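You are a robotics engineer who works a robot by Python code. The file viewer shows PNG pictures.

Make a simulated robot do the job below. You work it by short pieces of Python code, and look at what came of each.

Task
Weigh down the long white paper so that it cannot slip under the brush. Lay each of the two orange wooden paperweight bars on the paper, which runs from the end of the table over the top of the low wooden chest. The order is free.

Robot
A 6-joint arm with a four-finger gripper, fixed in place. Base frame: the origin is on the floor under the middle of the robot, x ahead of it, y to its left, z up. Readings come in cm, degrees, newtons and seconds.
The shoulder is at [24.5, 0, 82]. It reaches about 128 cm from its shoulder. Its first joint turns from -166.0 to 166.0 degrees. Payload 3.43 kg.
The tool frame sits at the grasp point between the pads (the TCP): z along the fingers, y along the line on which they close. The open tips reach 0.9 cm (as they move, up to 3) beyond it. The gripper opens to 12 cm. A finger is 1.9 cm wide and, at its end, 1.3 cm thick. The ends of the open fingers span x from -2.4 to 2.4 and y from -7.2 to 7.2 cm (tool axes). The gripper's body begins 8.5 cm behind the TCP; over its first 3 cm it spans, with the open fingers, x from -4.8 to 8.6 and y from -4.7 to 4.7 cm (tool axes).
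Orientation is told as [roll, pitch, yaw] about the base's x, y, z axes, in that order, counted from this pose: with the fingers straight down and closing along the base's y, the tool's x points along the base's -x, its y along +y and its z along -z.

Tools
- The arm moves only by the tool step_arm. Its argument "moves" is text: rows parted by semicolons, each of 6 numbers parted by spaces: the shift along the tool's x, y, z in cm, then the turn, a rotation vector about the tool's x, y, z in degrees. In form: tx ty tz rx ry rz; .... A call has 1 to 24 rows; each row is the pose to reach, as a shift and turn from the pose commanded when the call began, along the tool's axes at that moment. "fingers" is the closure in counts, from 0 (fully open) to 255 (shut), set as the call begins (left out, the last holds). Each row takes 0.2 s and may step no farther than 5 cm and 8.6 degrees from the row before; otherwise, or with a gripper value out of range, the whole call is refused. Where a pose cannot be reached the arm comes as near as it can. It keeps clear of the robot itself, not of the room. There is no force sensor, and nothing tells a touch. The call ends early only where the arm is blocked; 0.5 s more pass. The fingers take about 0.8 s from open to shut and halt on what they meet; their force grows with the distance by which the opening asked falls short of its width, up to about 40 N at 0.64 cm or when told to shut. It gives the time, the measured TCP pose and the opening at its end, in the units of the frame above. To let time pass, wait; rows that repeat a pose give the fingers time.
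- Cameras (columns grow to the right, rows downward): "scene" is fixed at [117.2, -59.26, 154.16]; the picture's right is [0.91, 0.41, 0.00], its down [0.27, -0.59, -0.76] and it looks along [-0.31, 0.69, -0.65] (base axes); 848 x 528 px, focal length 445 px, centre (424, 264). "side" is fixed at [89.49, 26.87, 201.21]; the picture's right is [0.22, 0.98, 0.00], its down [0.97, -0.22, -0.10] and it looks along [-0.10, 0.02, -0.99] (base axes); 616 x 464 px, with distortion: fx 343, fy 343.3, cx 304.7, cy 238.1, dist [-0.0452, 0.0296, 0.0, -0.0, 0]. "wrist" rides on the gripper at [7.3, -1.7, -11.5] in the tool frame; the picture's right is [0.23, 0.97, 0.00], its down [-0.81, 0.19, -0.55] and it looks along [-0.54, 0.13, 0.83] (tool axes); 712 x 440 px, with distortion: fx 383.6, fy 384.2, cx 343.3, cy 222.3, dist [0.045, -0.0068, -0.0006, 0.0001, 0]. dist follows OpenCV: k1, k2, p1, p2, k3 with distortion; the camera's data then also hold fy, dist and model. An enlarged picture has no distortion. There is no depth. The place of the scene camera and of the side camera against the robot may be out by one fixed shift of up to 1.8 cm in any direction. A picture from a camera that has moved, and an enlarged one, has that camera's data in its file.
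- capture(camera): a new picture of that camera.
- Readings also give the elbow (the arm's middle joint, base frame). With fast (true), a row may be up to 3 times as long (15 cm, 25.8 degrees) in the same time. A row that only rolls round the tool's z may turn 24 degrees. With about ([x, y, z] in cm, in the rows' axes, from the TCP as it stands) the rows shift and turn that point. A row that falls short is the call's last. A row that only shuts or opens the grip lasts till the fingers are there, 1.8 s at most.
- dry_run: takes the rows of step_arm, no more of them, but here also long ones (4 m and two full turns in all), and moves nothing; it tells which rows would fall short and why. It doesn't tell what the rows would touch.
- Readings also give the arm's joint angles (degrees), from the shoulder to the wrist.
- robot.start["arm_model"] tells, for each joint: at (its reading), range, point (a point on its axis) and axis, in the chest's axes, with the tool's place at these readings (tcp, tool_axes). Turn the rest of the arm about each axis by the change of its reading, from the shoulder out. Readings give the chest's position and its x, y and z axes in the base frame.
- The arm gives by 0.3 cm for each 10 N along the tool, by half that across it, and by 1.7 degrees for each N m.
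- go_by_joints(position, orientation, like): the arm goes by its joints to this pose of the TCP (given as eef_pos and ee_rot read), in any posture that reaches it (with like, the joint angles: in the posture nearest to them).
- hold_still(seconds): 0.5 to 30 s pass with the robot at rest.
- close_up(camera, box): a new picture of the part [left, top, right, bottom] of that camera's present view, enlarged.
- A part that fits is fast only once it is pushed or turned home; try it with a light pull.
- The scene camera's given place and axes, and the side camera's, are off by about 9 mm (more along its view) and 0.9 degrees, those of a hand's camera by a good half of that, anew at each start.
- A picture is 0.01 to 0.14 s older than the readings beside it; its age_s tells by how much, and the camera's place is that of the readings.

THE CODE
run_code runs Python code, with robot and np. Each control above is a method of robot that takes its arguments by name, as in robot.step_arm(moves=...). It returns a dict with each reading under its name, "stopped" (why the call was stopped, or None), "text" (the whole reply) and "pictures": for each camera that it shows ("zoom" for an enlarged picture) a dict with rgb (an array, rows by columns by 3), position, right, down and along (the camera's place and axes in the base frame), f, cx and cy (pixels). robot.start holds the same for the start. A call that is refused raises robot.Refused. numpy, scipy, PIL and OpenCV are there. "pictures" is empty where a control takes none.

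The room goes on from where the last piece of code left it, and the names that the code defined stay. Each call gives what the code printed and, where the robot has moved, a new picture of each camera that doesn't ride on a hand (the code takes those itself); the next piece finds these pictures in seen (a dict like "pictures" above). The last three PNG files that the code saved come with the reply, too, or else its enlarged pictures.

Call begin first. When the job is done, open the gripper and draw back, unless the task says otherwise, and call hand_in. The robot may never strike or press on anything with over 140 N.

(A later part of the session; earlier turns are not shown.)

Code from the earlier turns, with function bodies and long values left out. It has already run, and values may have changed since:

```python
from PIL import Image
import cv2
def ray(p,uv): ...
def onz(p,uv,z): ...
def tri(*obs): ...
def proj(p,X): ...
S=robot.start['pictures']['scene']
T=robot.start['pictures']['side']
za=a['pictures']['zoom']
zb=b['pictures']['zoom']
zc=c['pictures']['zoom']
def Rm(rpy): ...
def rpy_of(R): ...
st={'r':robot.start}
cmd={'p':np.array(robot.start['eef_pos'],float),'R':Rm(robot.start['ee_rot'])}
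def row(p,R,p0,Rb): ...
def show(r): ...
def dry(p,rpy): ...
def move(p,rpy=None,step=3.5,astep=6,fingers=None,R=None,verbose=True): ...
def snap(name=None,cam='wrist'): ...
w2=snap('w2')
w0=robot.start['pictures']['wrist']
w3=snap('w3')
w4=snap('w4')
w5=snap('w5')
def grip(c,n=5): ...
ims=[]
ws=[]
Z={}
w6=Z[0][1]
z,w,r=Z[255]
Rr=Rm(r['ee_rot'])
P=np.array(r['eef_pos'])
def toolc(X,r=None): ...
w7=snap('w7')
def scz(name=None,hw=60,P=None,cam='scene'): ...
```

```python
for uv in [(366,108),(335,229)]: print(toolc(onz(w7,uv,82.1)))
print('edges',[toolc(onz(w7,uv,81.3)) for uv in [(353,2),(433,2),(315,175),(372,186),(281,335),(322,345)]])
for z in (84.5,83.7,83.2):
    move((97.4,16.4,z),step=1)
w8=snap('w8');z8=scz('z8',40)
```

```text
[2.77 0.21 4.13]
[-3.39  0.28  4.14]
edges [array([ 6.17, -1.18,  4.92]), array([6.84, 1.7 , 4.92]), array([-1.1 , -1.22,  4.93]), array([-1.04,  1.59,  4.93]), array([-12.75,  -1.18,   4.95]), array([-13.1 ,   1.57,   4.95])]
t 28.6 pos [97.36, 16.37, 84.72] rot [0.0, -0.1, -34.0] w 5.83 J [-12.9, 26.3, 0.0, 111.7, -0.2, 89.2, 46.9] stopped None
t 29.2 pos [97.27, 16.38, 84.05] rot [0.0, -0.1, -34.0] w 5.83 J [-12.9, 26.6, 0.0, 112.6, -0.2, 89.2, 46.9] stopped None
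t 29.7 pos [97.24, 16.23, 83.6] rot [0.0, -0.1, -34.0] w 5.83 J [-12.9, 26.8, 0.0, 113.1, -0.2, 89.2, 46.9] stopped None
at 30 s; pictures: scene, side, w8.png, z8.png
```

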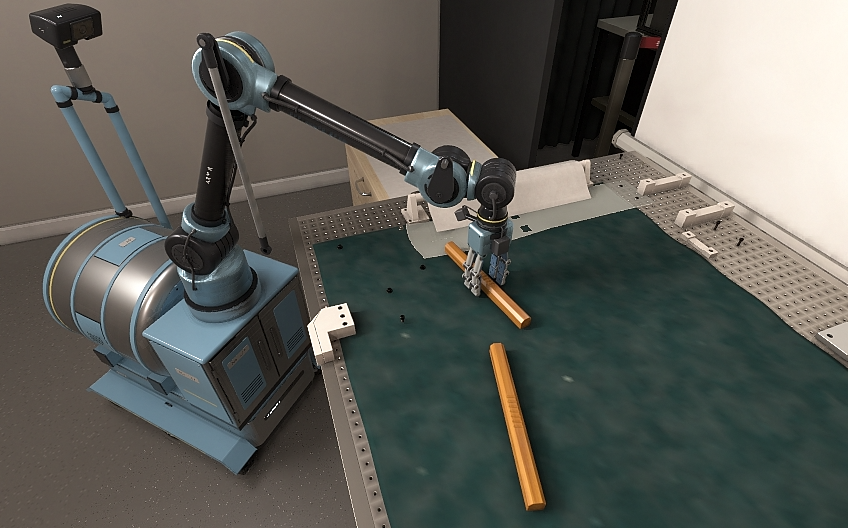

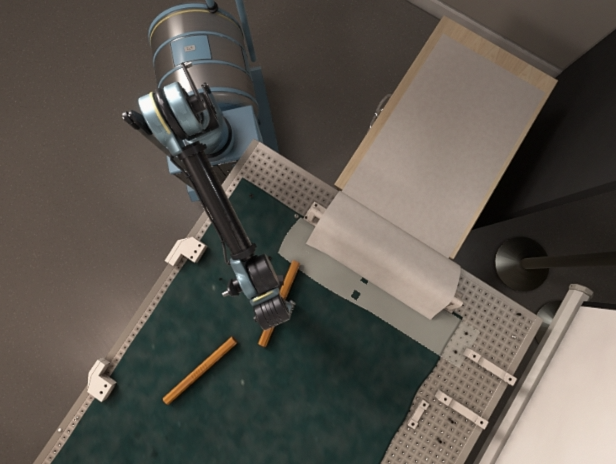

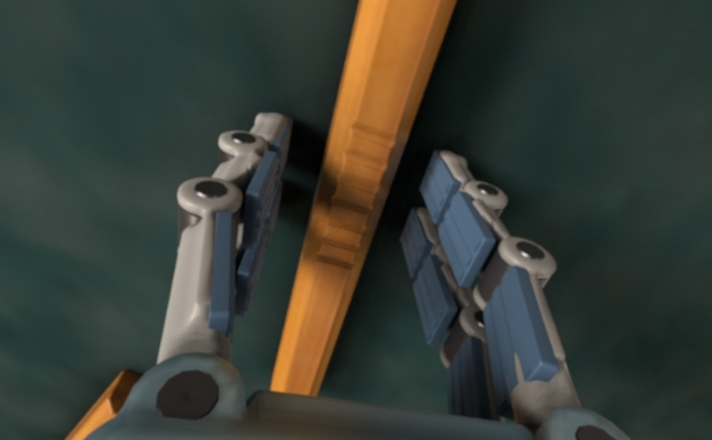

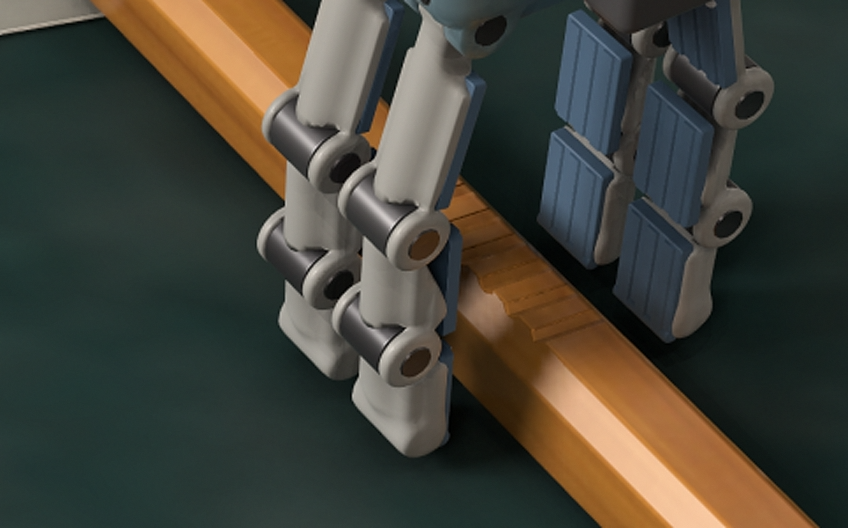

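```python
move((97.65,16.5,82.95),step=1)
grip(175,3)
r=grip(255,5)
gA=r
w9=snap('w9')
move((97.65,16.5,88),step=1.2)
w10=snap('w10');z10=scz('z10',80)
```

```text
t 30.5 pos [97.49, 16.48, 83.3] rot [0.0, -0.1, -34.0] w 5.83 J [-12.9, 27.2, 0.0, 113.3, -0.2, 89.2, 46.9] stopped None
t 31.5 pos [97.53, 16.52, 83.31] rot [-0.1, 0.0, -34.0] w 3.71 J [-12.9, 27.3, 0.0, 113.2, -0.2, 89.2, 46.9] stopped None
t 33.1 pos [97.53, 16.47, 83.28] rot [-0.2, 0.1, -34.0] w 2.73 J [-12.9, 27.3, 0.0, 113.2, -0.2, 89.4, 46.9] stopped None
t 35.0 pos [97.56, 16.39, 88.46] rot [-0.1, 0.0, -34.0] w 2.73 J [-12.9, 25.1, 0.0, 107.2, -0.2, 89.3, 46.9] stopped None
at 35 s; pictures: scene, side, w9.png, w10.png, z10.png
```

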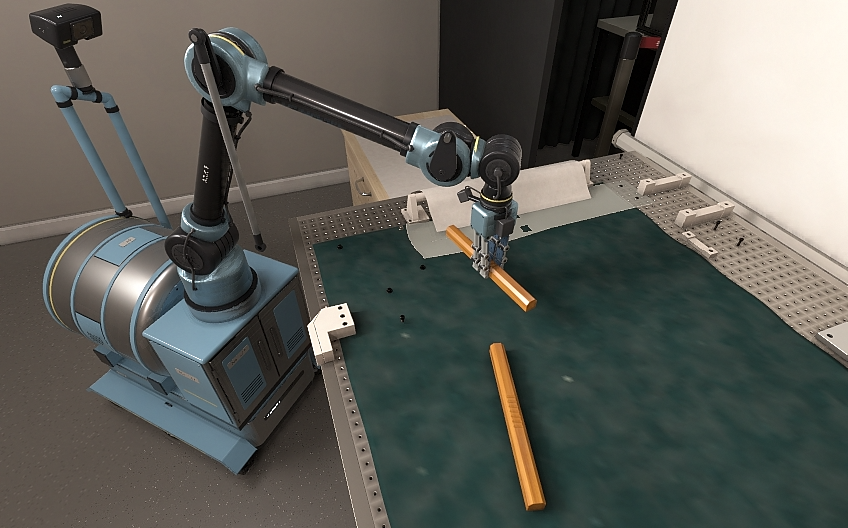

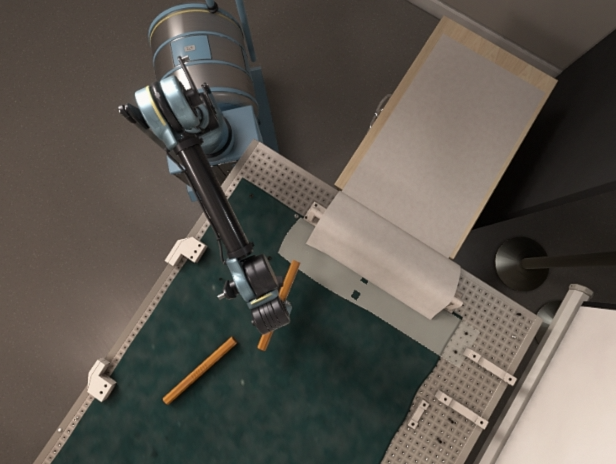

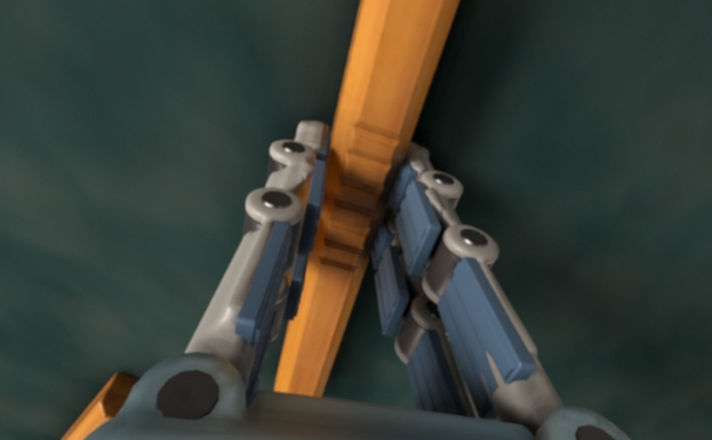

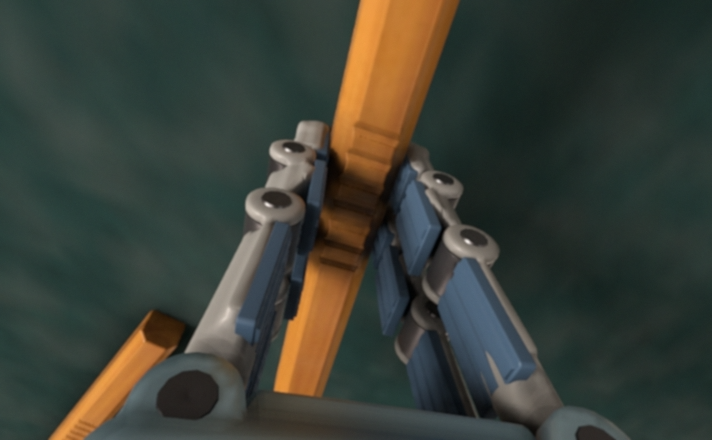

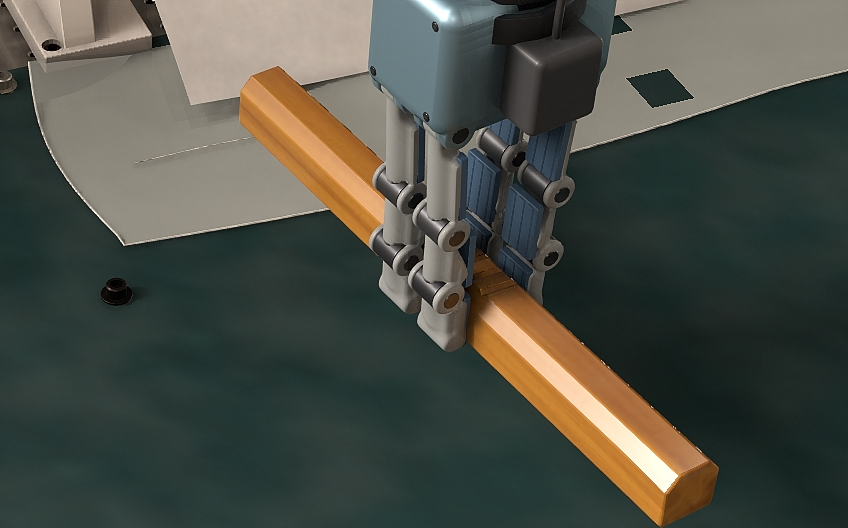

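```python
move((95,18,104),step=3)
move((72,55,104),(0,0,10))
move((52,60,104),(0,0,45))
w11=snap('w11')
move((36,70,98),(0,0,45))
w12=snap('w12')
move((24,88,95),(0,0,45))
w13=snap('w13')
def UV(u,v,z): return np.array([(v-u)*0.7071,(u+v)*0.7071,z])
for u,v in [(40,98),(43,98),(45,97)]:
    for z in (80,72,66): print(u,v,z,dry(UV(u,v,z),(0,0,45)))
```

```text
t 37.1 pos [94.8, 17.93, 104.23] rot [-0.1, 0.0, -34.0] w 0.01 J [-14.7, 19.6, 0.0, 88.8, -0.2, 89.3, 48.7] stopped None
t 40.4 pos [71.93, 54.84, 104.0] rot [-0.5, -0.3, 9.7] w 0.01 J [-50.4, 20.2, 0.0, 89.1, -1.0, 89.6, 40.6] stopped None
t 42.5 pos [51.98, 59.98, 104.19] rot [-0.1, -0.1, 45.0] w 0.01 J [-66.9, 12.8, 0.0, 91.7, -0.8, 89.6, 21.9] stopped None
t 44.4 pos [35.83, 69.84, 98.08] rot [-0.1, -0.1, 44.8] w 0.01 J [-82.2, 19.7, 0.0, 97.9, -0.9, 89.9, 37.2] stopped None
t 46.8 pos [23.92, 87.98, 94.98] rot [0.0, 0.0, 44.8] w 0.01 J [-91.5, 42.7, 0.0, 88.7, -0.8, 90.0, 46.5] stopped None
40 98 80 every row is in reach
40 98 72 every row is in reach
40 98 66 every row is in reach
43 98 80 every row is in reach
43 98 72 every row is in reach
43 98 66 every row is in reach
45 97 80 every row is in reach
45 97 72 every row is in reach
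45 97 66 every row is in reach
at 47 s; pictures: scene, side, w11.png, w12.png, w13.png
```

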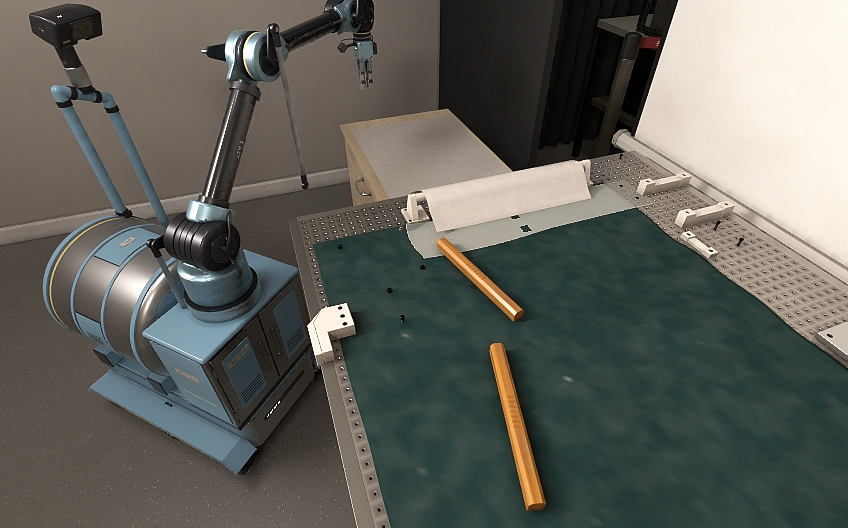

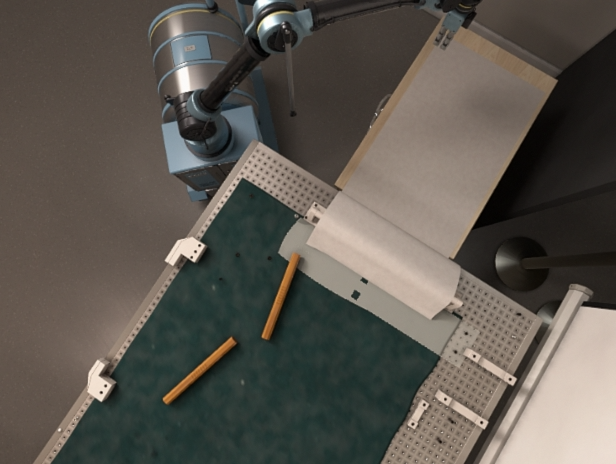

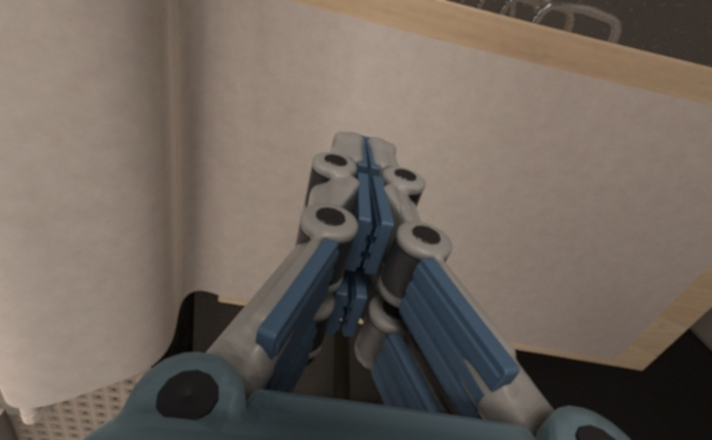

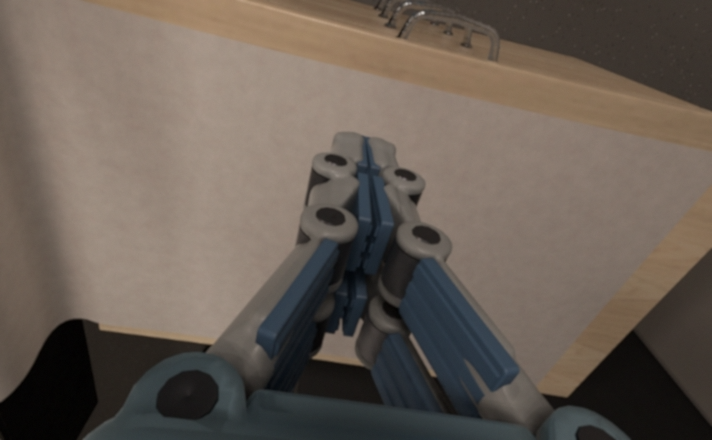

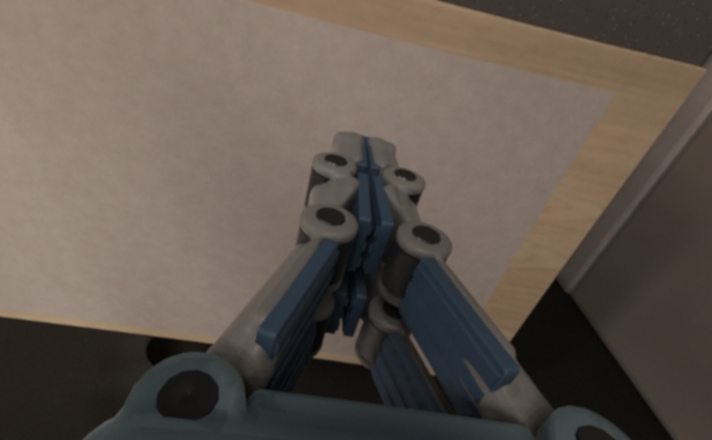

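```python
print('chest FR',tri((w2,(335,384)),(w11,(642,370)),(w12,(570,397))))
print('paper FR',tri((w2,(308,366)),(w11,(611,359))))
print('chest NR',tri((w11,(218,302)),(w12,(99,329))))
print('chest FL',tri((w13,(706,69)),(za,(372,22))),'paper FL',tri((w13,(615,93)),(za,(370,46))))
def crop(p,b,s=4): return cv2.resize(p['rgb'][b[1]:b[3],b[0]:b[2]],None,fx=s,fy=s,interpolation=cv2.INTER_CUBIC)
Image.fromarray(np.hstack([crop(w9,(260,80,460,330)),crop(w10,(260,80,460,330))])).save('c1.png')
Image.fromarray(crop(z10,(340,180,620,400),4)).save('c2.png')
z=robot.close_up(camera='scene',box=[400,215,570,335])['pictures']['zoom'];Image.fromarray(z['rgb']).save('c3.png')
```

```text
chest FR (array([ 31.75, 150.36,  62.54]), [0.19, 0.16, 0.35])
paper FR (array([ 37.03, 141.26,  63.98]), [0.31, 0.31])
chest NR (array([96.3 , 86.48, 63.07]), [0.01, 0.01])
chest FL (array([-20.09, 123.25,  43.02]), [0.5, 0.5]) paper FL (array([ -0.55, 109.97,  59.76]), [0.6, 0.6])
at 47 s; pictures: c1.png, c2.png, c3.png
```

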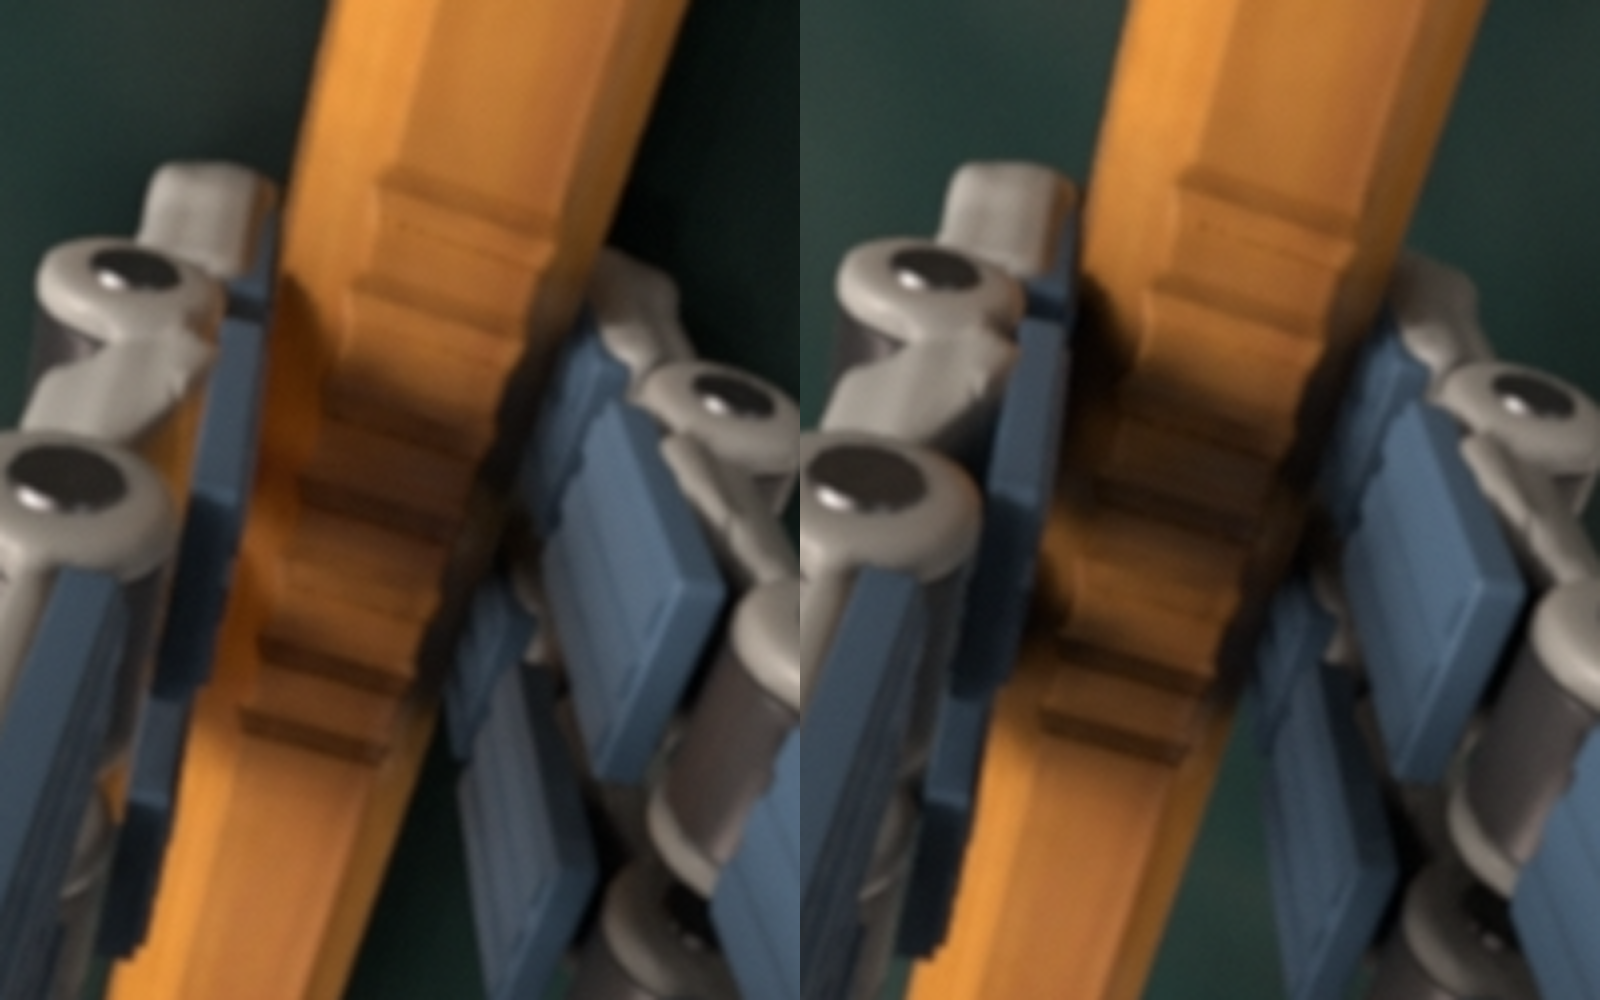

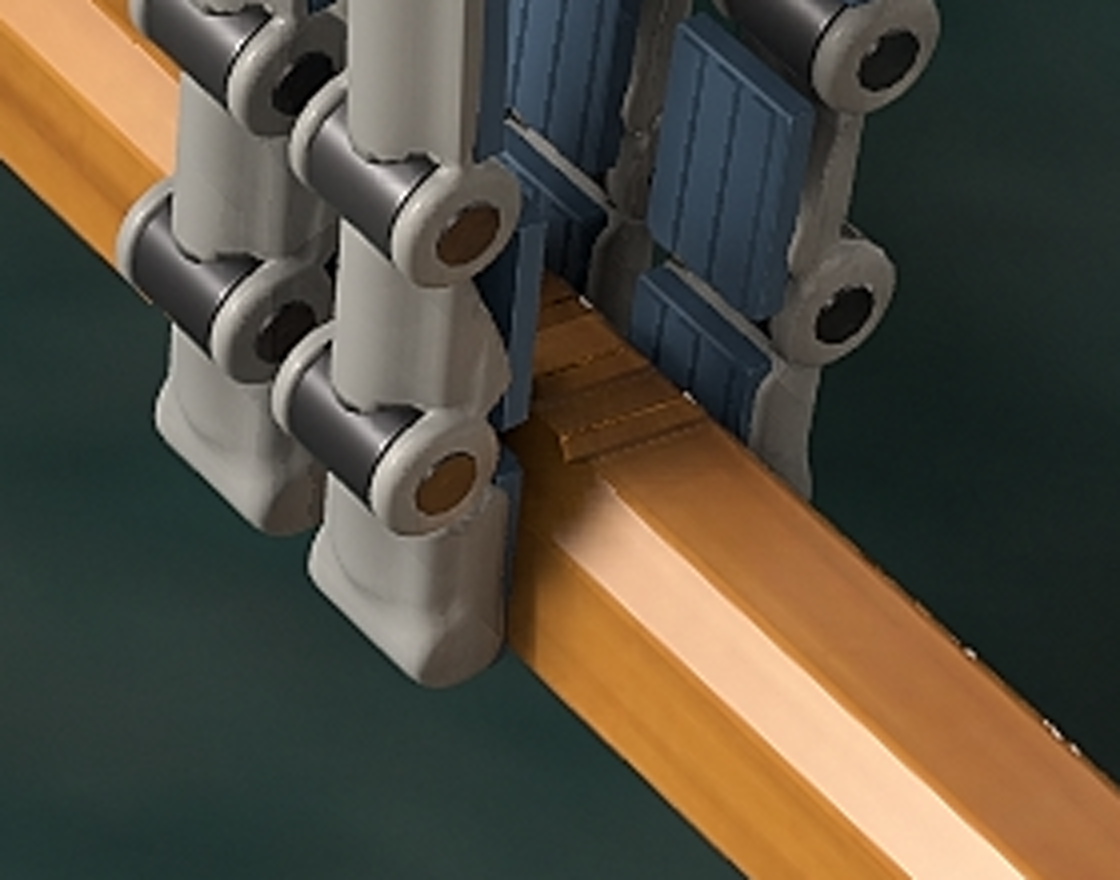

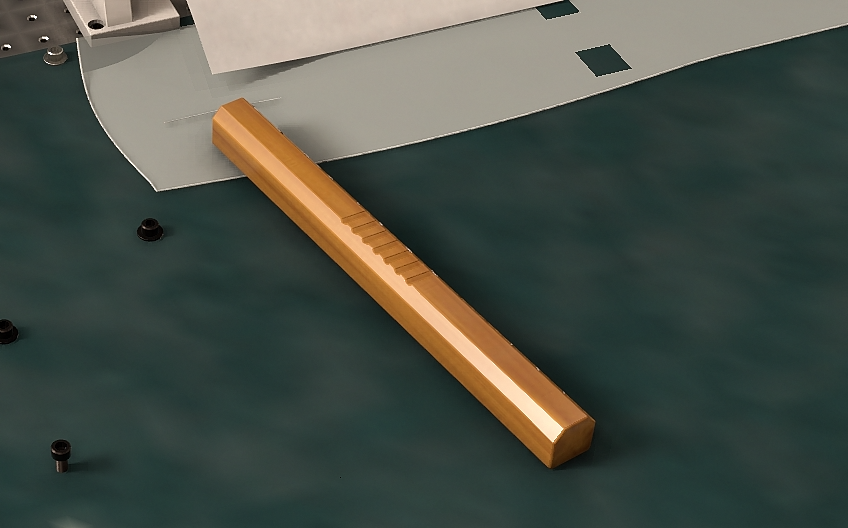

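```python
move((40,68,104),(0,0,30),fingers=0)
move((62,45,104),(0,0,10))
w14=snap('w14')
move((80,28,104),(0,0,-34))
w15=snap('w15')
move((95.3,18,94),(0,0,-34))
w16=snap('w16')
print('bracket L',tri((zb,(229,276)),(za,(193,279))),'R',tri((zb,(665,190)),(za,(393,409))))
```

```text
t 49.3 pos [40.01, 67.91, 104.14] rot [-0.2, 0.0, 30.0] w 11.99 J [-78.6, 17.8, 0.0, 90.7, -1.0, 90.0, 48.6] stopped None
t 52.2 pos [61.78, 44.81, 104.19] rot [-0.1, -0.1, 10.2] w 11.99 J [-51.6, 3.5, 0.0, 93.1, -0.7, 89.4, 41.5] stopped None
t 54.6 pos [79.92, 27.89, 104.2] rot [0.0, -0.1, -34.0] w 11.99 J [-27.5, 7.2, 0.0, 92.3, -0.4, 89.2, 61.4] stopped None
t 56.5 pos [95.04, 17.92, 94.39] rot [0.0, -0.1, -33.8] w 11.99 J [-14.5, 21.1, 0.0, 101.1, -0.2, 89.2, 48.3] stopped None
bracket L (array([69.54, 34.84, 89.05]), [1.45, 1.45]) R (array([110.73,  74.61,  89.02]), [0.92, 0.92])
at 57 s; pictures: scene, side, w14.png, w15.png, w16.png
```

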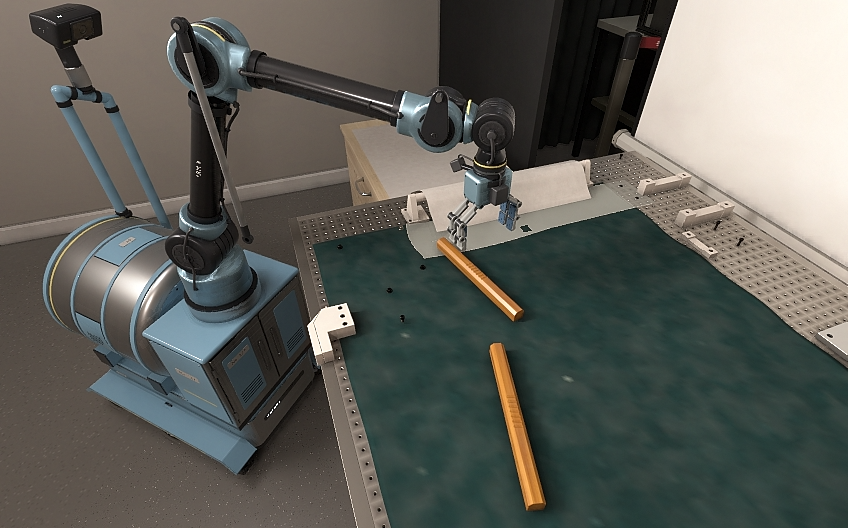

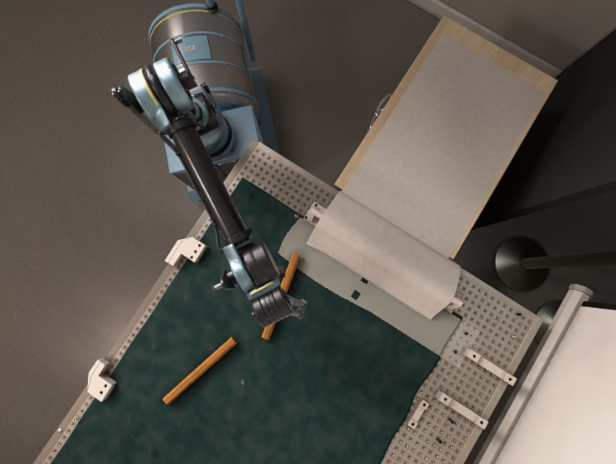

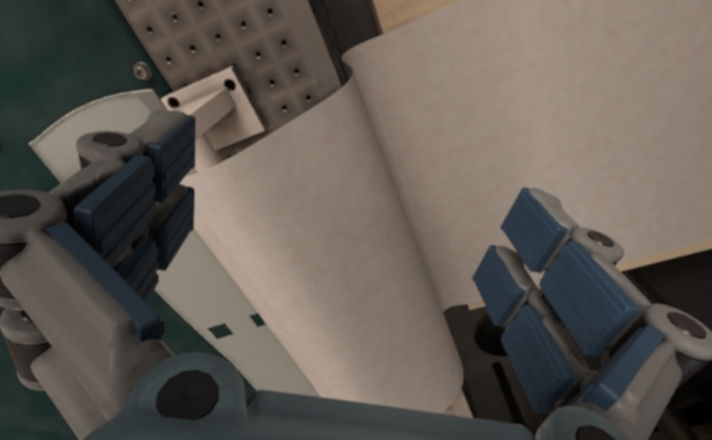

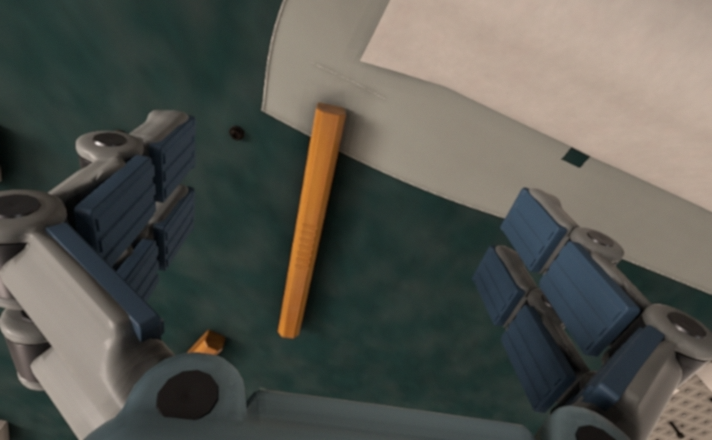

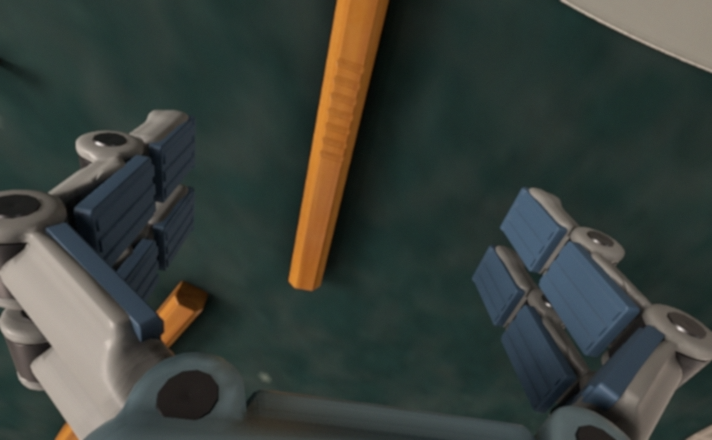

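```python
e1=onz(w15,(331,106),82.0);e2=onz(w15,(288,338),82.0);e3=onz(w16,(305,290),82.0)
print(e1,e2,e3,(e1+e2)/2,np.degrees(np.arctan2(*(e2-e1)[[1,0]])))
n1=onz(w16,(351,62),82.1);n2=onz(w16,(335,157),82.1);print(n1,n2,(n1+n2)/2)
print(np.degrees(np.arctan2(*(e3-onz(w16,(364,2),82.1))[[1,0]])))
c=(n1+n2)/2
yawA=np.degrees(np.arctan2(*(e2-e1)[[1,0]]))
move((c[0]+0.15,c[1],86),(0,0,yawA),step=2,fingers=130)
w17=snap('w17');z17=scz('z17',50)
```

```text
[82.03 25.87 82.  ] [108.42   9.3   82.  ] [108.27   9.42  82.  ] [95.22 17.59 82.  ] -32.11678825494522
[92.68 19.21 82.1 ] [97.84 16.2  82.1 ] [95.26 17.71 82.1 ]
-32.269497938707225
t 58.3 pos [95.13, 17.81, 86.44] rot [0.0, 0.0, -32.1] w 5.87 J [-14.4, 23.8, 0.0, 110.8, -0.2, 89.2, 46.5] stopped None
at 58 s; pictures: scene, side, w17.png, z17.png
```

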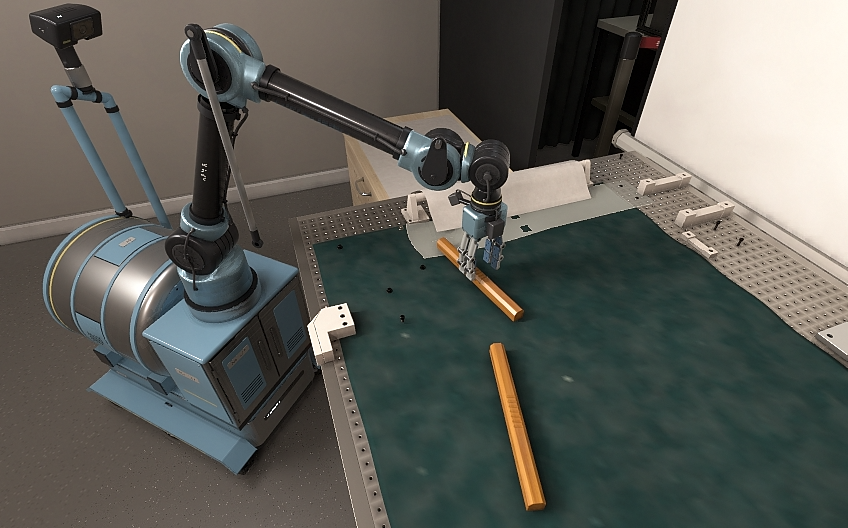

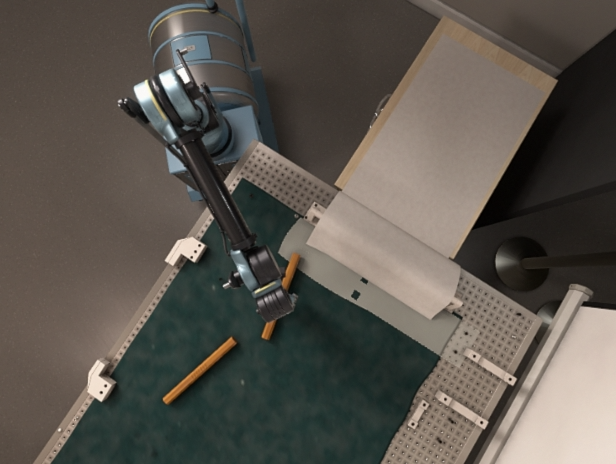

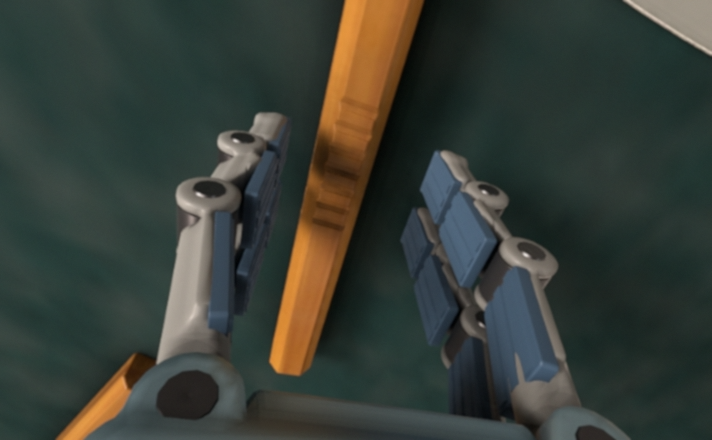

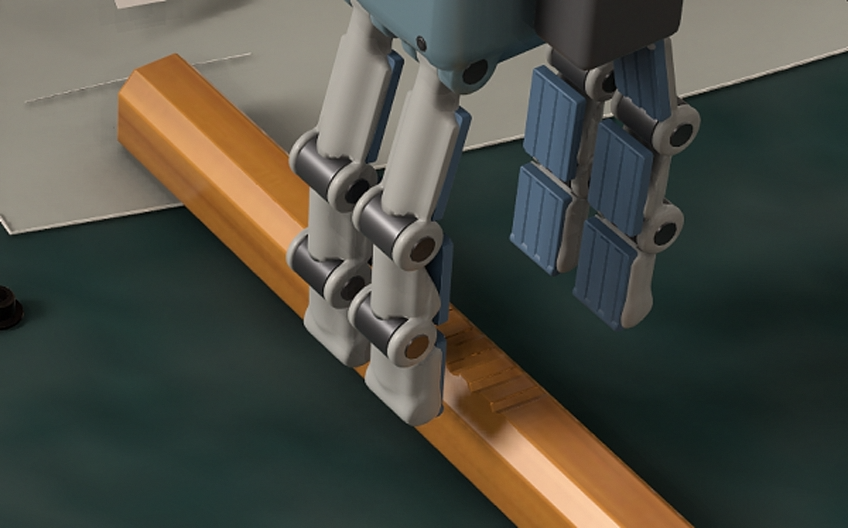

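```python
move((c[0]+0.1,c[1]-0.1,83.6),step=1)
move((c[0]+0.1,c[1]-0.1,82.8),step=0.5)
grip(175,3); gA=grip(255,6)
wa=snap()
P=cmd['p'].copy()
move(P+[0,0,2],step=0.7)
wb=snap()
show(robot.hold_still(seconds=6))
wc=snap()
for i in range(2):
    move(P+[0,0,5],step=3); r=move(P+[0,0,2],step=3)
    if r['width']<2: break
wd=snap()
Image.fromarray(np.hstack([crop(w,(280,80,440,330),3) for w in (wa,wb,wc,wd)])).save('c1.png')
z=scz('z18',50)
```

```text
t 59.4 pos [95.22, 17.55, 83.91] rot [0.0, 0.0, -32.2] w 5.87 J [-14.2, 24.9, 0.0, 113.6, -0.2, 89.2, 46.4] stopped None
t 60.1 pos [95.34, 17.55, 83.13] rot [0.0, 0.0, -32.2] w 5.87 J [-14.2, 25.3, 0.0, 114.5, -0.2, 89.2, 46.4] stopped None
t 61.1 pos [95.19, 17.47, 83.16] rot [0.0, 0.0, -32.2] w 3.5 J [-14.2, 25.3, 0.0, 114.5, -0.2, 89.3, 46.4] stopped None
t 62.9 pos [95.2, 17.44, 83.15] rot [0.0, 0.0, -32.3] w 2.7 J [-14.2, 25.3, 0.0, 114.5, -0.2, 89.3, 46.5] stopped None
t 63.9 pos [95.17, 17.43, 85.16] rot [-0.1, 0.1, -32.3] w 2.7 J [-14.2, 24.3, 0.0, 112.2, -0.2, 89.4, 46.5] stopped None
t 69.9 pos [95.18, 17.44, 85.12] rot [-0.1, 0.1, -32.3] w 2.7 J [-14.2, 24.4, 0.0, 112.3, -0.2, 89.4, 46.5] stopped None
t 70.6 pos [95.18, 17.49, 88.01] rot [-0.1, 0.1, -32.3] w 2.7 J [-14.2, 23.1, 0.0, 108.8, -0.2, 89.4, 46.5] stopped None
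t 71.3 pos [95.2, 17.38, 84.96] rot [-0.1, 0.1, -32.3] w 2.7 J [-14.2, 24.4, 0.0, 112.3, -0.2, 89.4, 46.4] stopped None
t 71.9 pos [95.15, 17.57, 88.11] rot [-0.1, 0.1, -32.3] w 2.7 J [-14.2, 23.2, 0.0, 108.6, -0.2, 89.4, 46.5] stopped None
t 72.5 pos [95.17, 17.58, 85.17] rot [-0.1, 0.1, -32.3] w 2.7 J [-14.2, 24.3, 0.0, 112.0, -0.2, 89.3, 46.5] stopped None
at 72 s; pictures: scene, side, c1.png, z18.png
```

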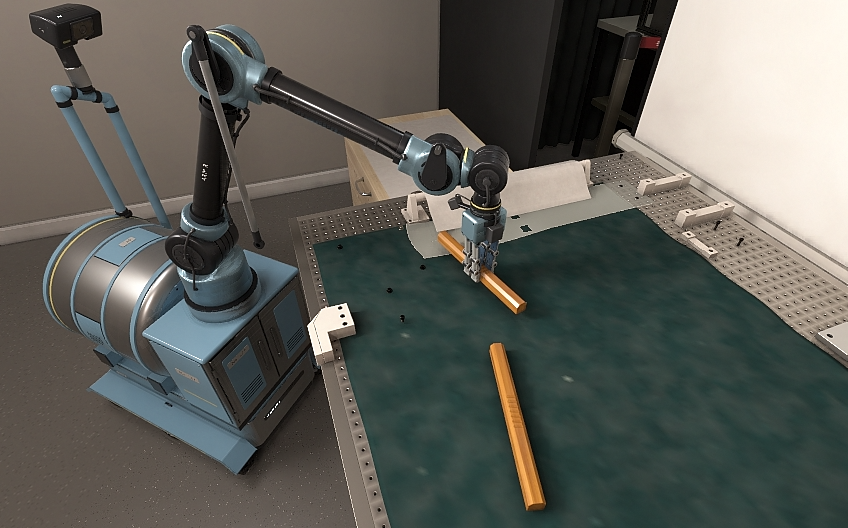

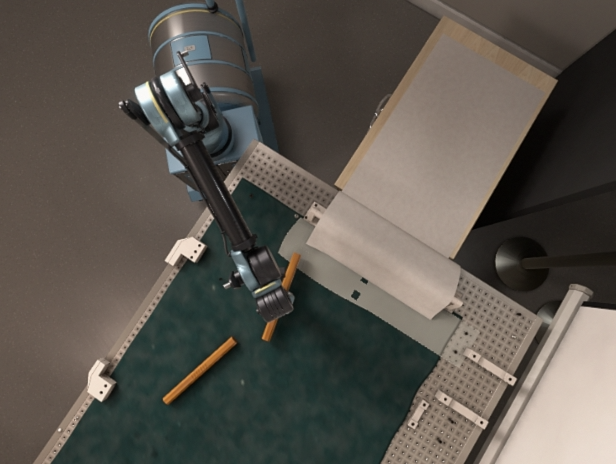

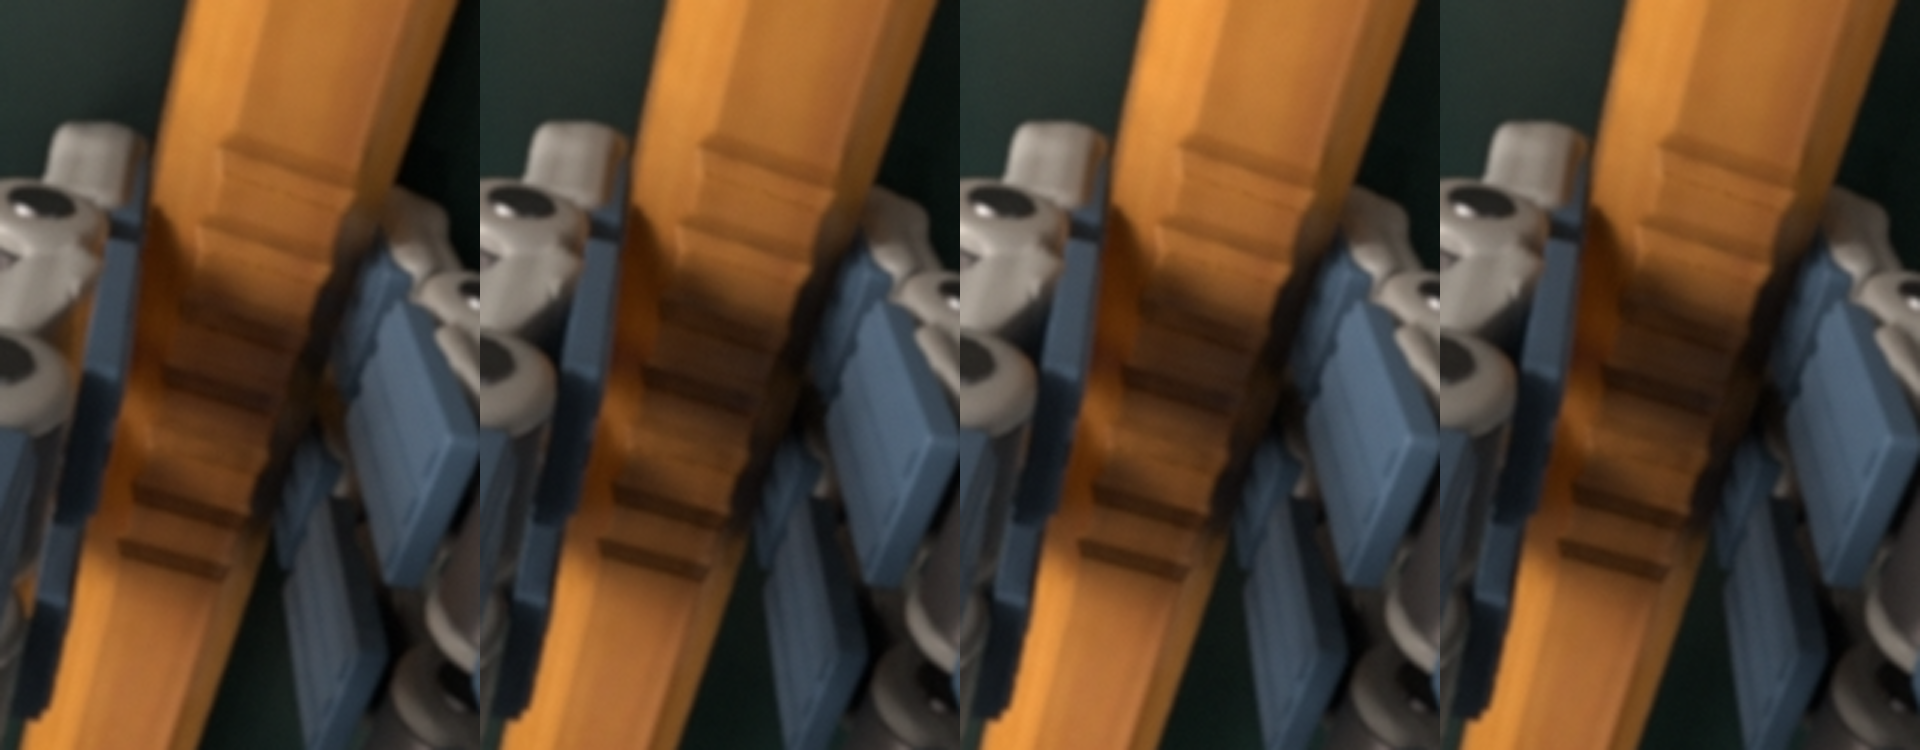

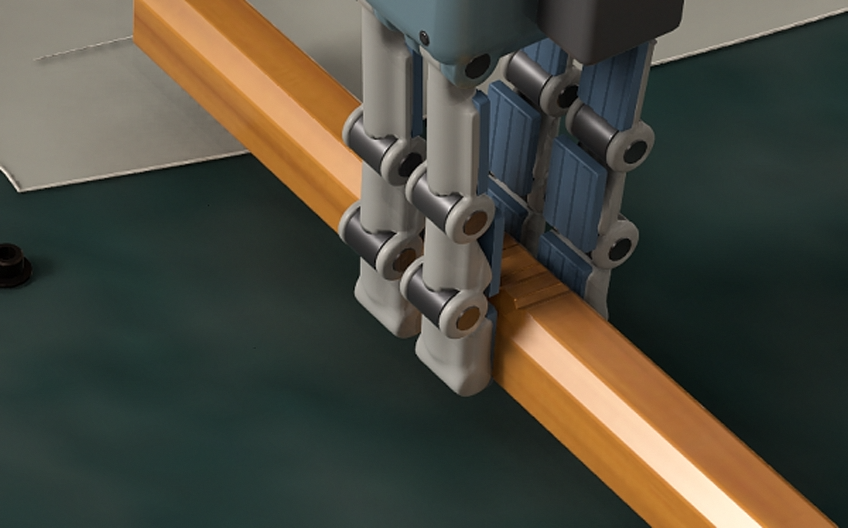

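```python
def carry(p,rpy=None,step=1.5,astep=3):
    r=move(p,rpy,step=step,astep=astep)
    if r['width']<2.4 or r['stopped']: raise RuntimeError('grip lost or stopped')
    return r
carry((97,19,89),step=1)
carry(UV(-54,92,90),(0,0,45))
carry(UV(-50,99,98),(0,0,45),step=1)
w=snap('w19')
```

```text
t 74.5 pos [96.99, 18.97, 89.26] rot [-0.1, 0.1, -32.3] w 2.7 J [-15.0, 25.0, 0.0, 106.1, -0.2, 89.4, 47.3] stopped None
t 80.8 pos [103.14, 26.79, 90.33] rot [-0.1, 0.0, 45.0] w 2.71 J [-19.2, 34.2, 0.0, 99.3, -0.4, 89.3, -25.8] stopped None
t 83.9 pos [105.2, 34.63, 98.25] rot [-0.2, 0.1, 44.9] w 2.71 J [-23.7, 40.3, 0.0, 84.7, -0.5, 89.3, -21.2] stopped None
at 84 s; pictures: scene, side, w19.png
```

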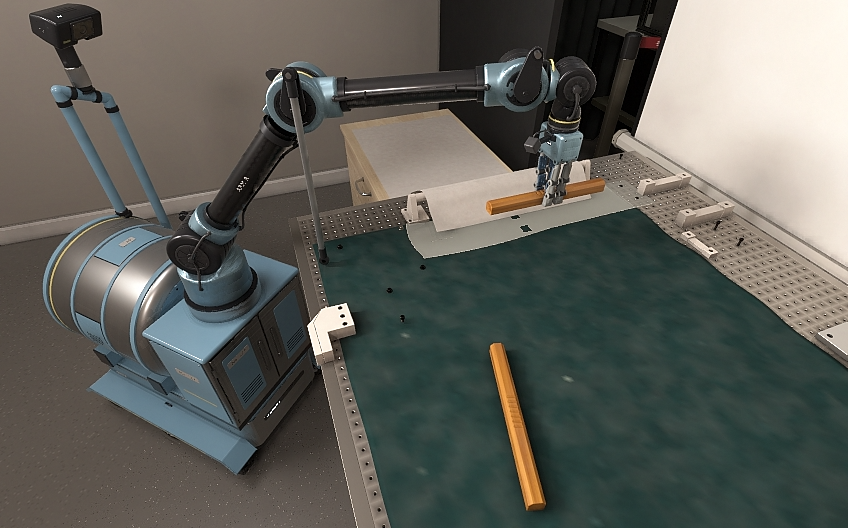

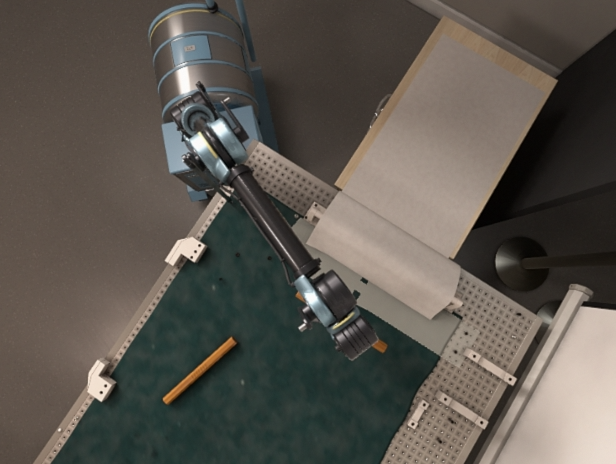

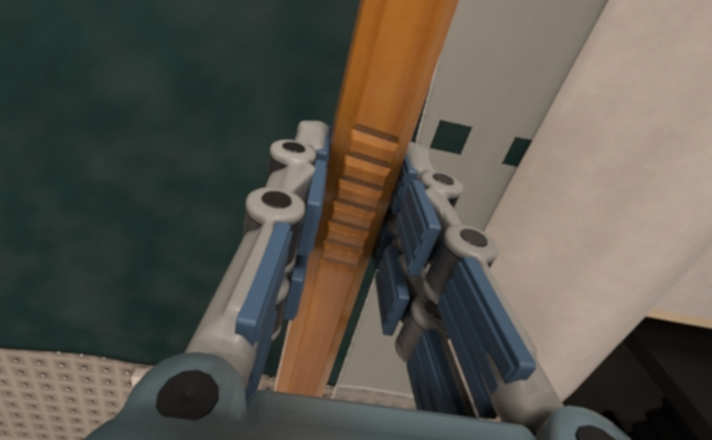

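```python
print(st['r']['elbow'],st['r']['joint angles'])
def arm_frame(X,J1):
    az=np.radians(-J1);d=np.array(X)-[24.5,0,0]
    return np.array([d[0]*np.cos(az)+d[1]*np.sin(az),-d[0]*np.sin(az)+d[1]*np.cos(az),d[2]])
for nm,J,s0,s1,t0,t1 in [('t47',(-91.5,42.7,88.7),(273,30),(305,186),(287,35),(293,113)),('t0',(-89.2,-25.9,89.6),(15,57),(141,275),(20,52),(131,138)),('now',(-23.7,40.3,84.7),(289,75),(323,260),(189,160),(225,191))]:
    A,ea=tri((S,s0),(T,t0));B,eb=tri((S,s1),(T,t1))
    print(nm,J,A,ea,B,eb,'arm',arm_frame(A,J[0]),arm_frame(B,J[0]),np.linalg.norm(A-B))
z=robot.close_up(camera='side',box=[160,100,310,230])
z=robot.close_up(camera='scene',box=[200,50,440,300])
```

```text
[53.71, 12.87, 120.22] [-23.7, 40.3, 0.0, 84.7, -0.5, 89.3, -21.2]
t47 (-91.5, 42.7, 88.7) [ 34.21  35.   126.59] [0.06, 0.06] [32.93 35.7  82.37] [0.71, 0.71] arm [ 34.73 -10.63 126.59] [35.47 -9.36 82.37] 44.24505942211238
t0 (-89.2, -25.9, 89.6) [ 32.41 -20.46 134.84] [0.67, 0.67] [ 33.02 -20.08  90.85] [0.44, 0.44] arm [-20.35  -8.2  134.84] [-19.96  -8.8   90.85] 43.99795459935491
now (-23.7, 40.3, 84.7) [ 59.76   7.38 127.44] [0.29, 0.29] [57.54  6.82 83.34] [2.18, 2.18] arm [ 35.25  -7.42 127.44] [33.   -7.03 83.34] 44.156643913356994
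at 84 s; pictures: 114_zoom.png, 115_zoom.png
```

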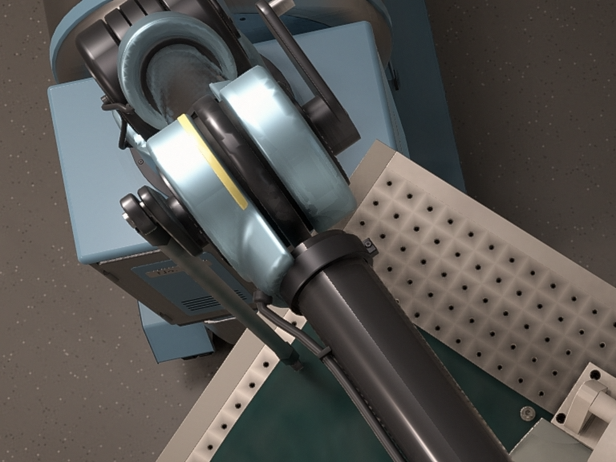

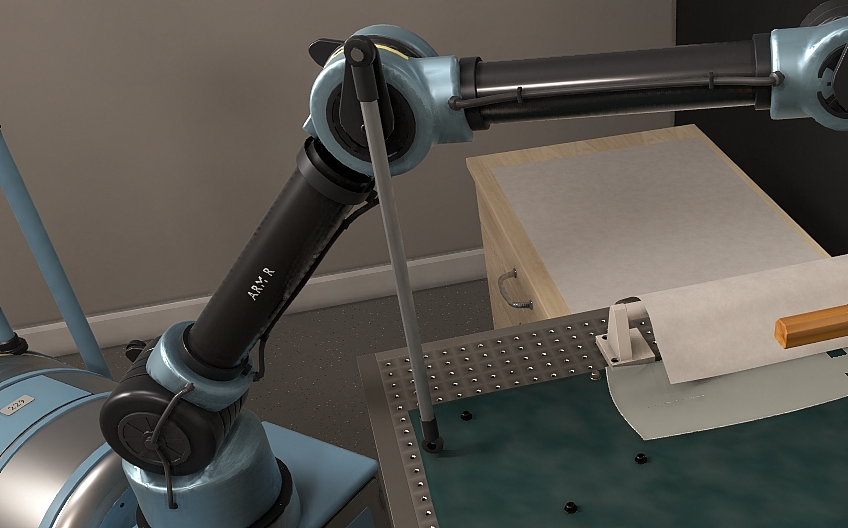

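```python
def toUV(X): return np.array([(X[1]-X[0])*0.7071,(X[0]+X[1])*0.7071,X[2]])
print('table end edge',[toUV(onz(w14,q,80)) for q in [(308,2),(342,85)]],[toUV(onz(w0,q,80)) for q in [(197,168),(365,352)]])
print('corner',toUV(onz(za,(120,192),81.5)),toUV(onz(S,(297,217),81.5)))
print('clamp',[toUV(onz(zc,q,84)) for q in [(161,70),(186,25),(225,15),(182,81)]])
def rod(P):
    d=np.array(P[:2])-[25.6,0];r=np.linalg.norm(d);az=np.arctan2(d[1],d[0])
    rr=r-10;dz=P[2]+24.3-82.35;D=np.hypot(rr,dz)
    j=np.pi/2-np.arctan2(dz,rr)-np.arccos(min(1,(49.8**2+D*D-44.2**2)/(2*49.8*D)))
    R_=49.8*np.sin(j)+1
    X=np.array([25.6+R_*np.cos(az)+8.7*np.sin(az),R_*np.sin(az)-8.7*np.cos(az),82+49.8*np.cos(j)-38.6])
    return np.degrees(j),toUV(X)
print('now',rod(st['r']['eef_pos']),toUV([57.5,6.8,0]))
for q in [(-50,94,98),(-30,94,98),(-10,94,98),(5,94,98),(20,94,98),(20,96,85),(30,96,80),(43,98,80),(43,98,66),(8,100,66),(12,100,66),(15,100,66),(18,100,66),(15,96,66),(18,96,66),(20,98,66)]:
    print(q,rod(UV(*q)))
for P in [(113.8,-14.3,83),(113.8,-14.3,92),(105,-10,92),(98,-5,92)]: print(P,rod(P))
```

```text
table end edge [array([-12.92,  69.83,  80.  ]), array([-12.74,  76.74,  80.  ])] [array([-12.28,  41.81,  80.  ]), array([-12.17,  74.07,  80.  ])]
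corner [-12.88  42.44  81.5 ] [-13.54  44.29  81.5 ]
clamp [array([-66.43,  39.55,  84.  ]), array([-58.84,  38.87,  84.  ]), array([-54.44,  42.99,  84.  ]), array([-66.11,  43.14,  84.  ])]
now (np.float64(41.01989573151875), array([-38.54,  46.26,  80.97])) [-35.85  45.47   0.  ]
(-50, 94, 98) (np.float64(34.40955886448506), array([-37.41,  41.6 ,  84.49]))
(-30, 94, 98) (np.float64(27.29172173188559), array([-30.39,  40.3 ,  87.66]))
(-10, 94, 98) (np.float64(26.682948055351737), array([-24.27,  42.26,  87.9 ]))
(5, 94, 98) (np.float64(30.447320972769262), array([-18.78,  45.73,  86.33]))
(20, 94, 98) (np.float64(38.103518843887166), array([-11.64,  50.36,  82.59]))
(20, 96, 85) (np.float64(42.45395461037954), array([-10.71,  53.02,  80.14]))
(30, 96, 80) (np.float64(50.511956671261444), array([-4.79, 56.22, 75.07]))
(43, 98, 80) (np.float64(69.35394869191609), array([ 3.9 , 61.2 , 60.96]))
(43, 98, 66) (np.float64(71.17283931743926), array([ 4.23, 61.62, 59.47]))
(8, 100, 66) (np.float64(50.742900684832854), array([-14.38,  58.44,  74.91]))
(12, 100, 66) (np.float64(52.096806621857624), array([-12.37,  58.92,  73.99]))
(15, 100, 66) (np.float64(53.2585774444968), array([-10.84,  59.29,  73.19]))
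(18, 100, 66) (np.float64(54.5552328712752), array([-9.29, 59.65, 72.28]))
(15, 96, 66) (np.float64(49.41083714589779), array([-10.93,  57.23,  75.8 ]))
(18, 96, 66) (np.float64(50.64060503311975), array([-9.38, 57.6 , 74.98]))
(20, 98, 66) (np.float64(53.45932368359919), array([-8.3 , 58.86, 73.05]))
(113.8, -14.3, 83) (np.float64(46.532726303907765), array([-53.32,  32.77,  77.66]))
(113.8, -14.3, 92) (np.float64(44.93027935628862), array([-52.53,  32.2 ,  78.66]))
(105, -10, 92) (np.float64(32.267471215205795), array([-45.23,  28.15,  85.51]))
(98, -5, 92) (np.float64(23.60847955144925), array([-39.61,  25.29,  89.03]))
at 84 s; pictures: none, as the robot has not moved
```

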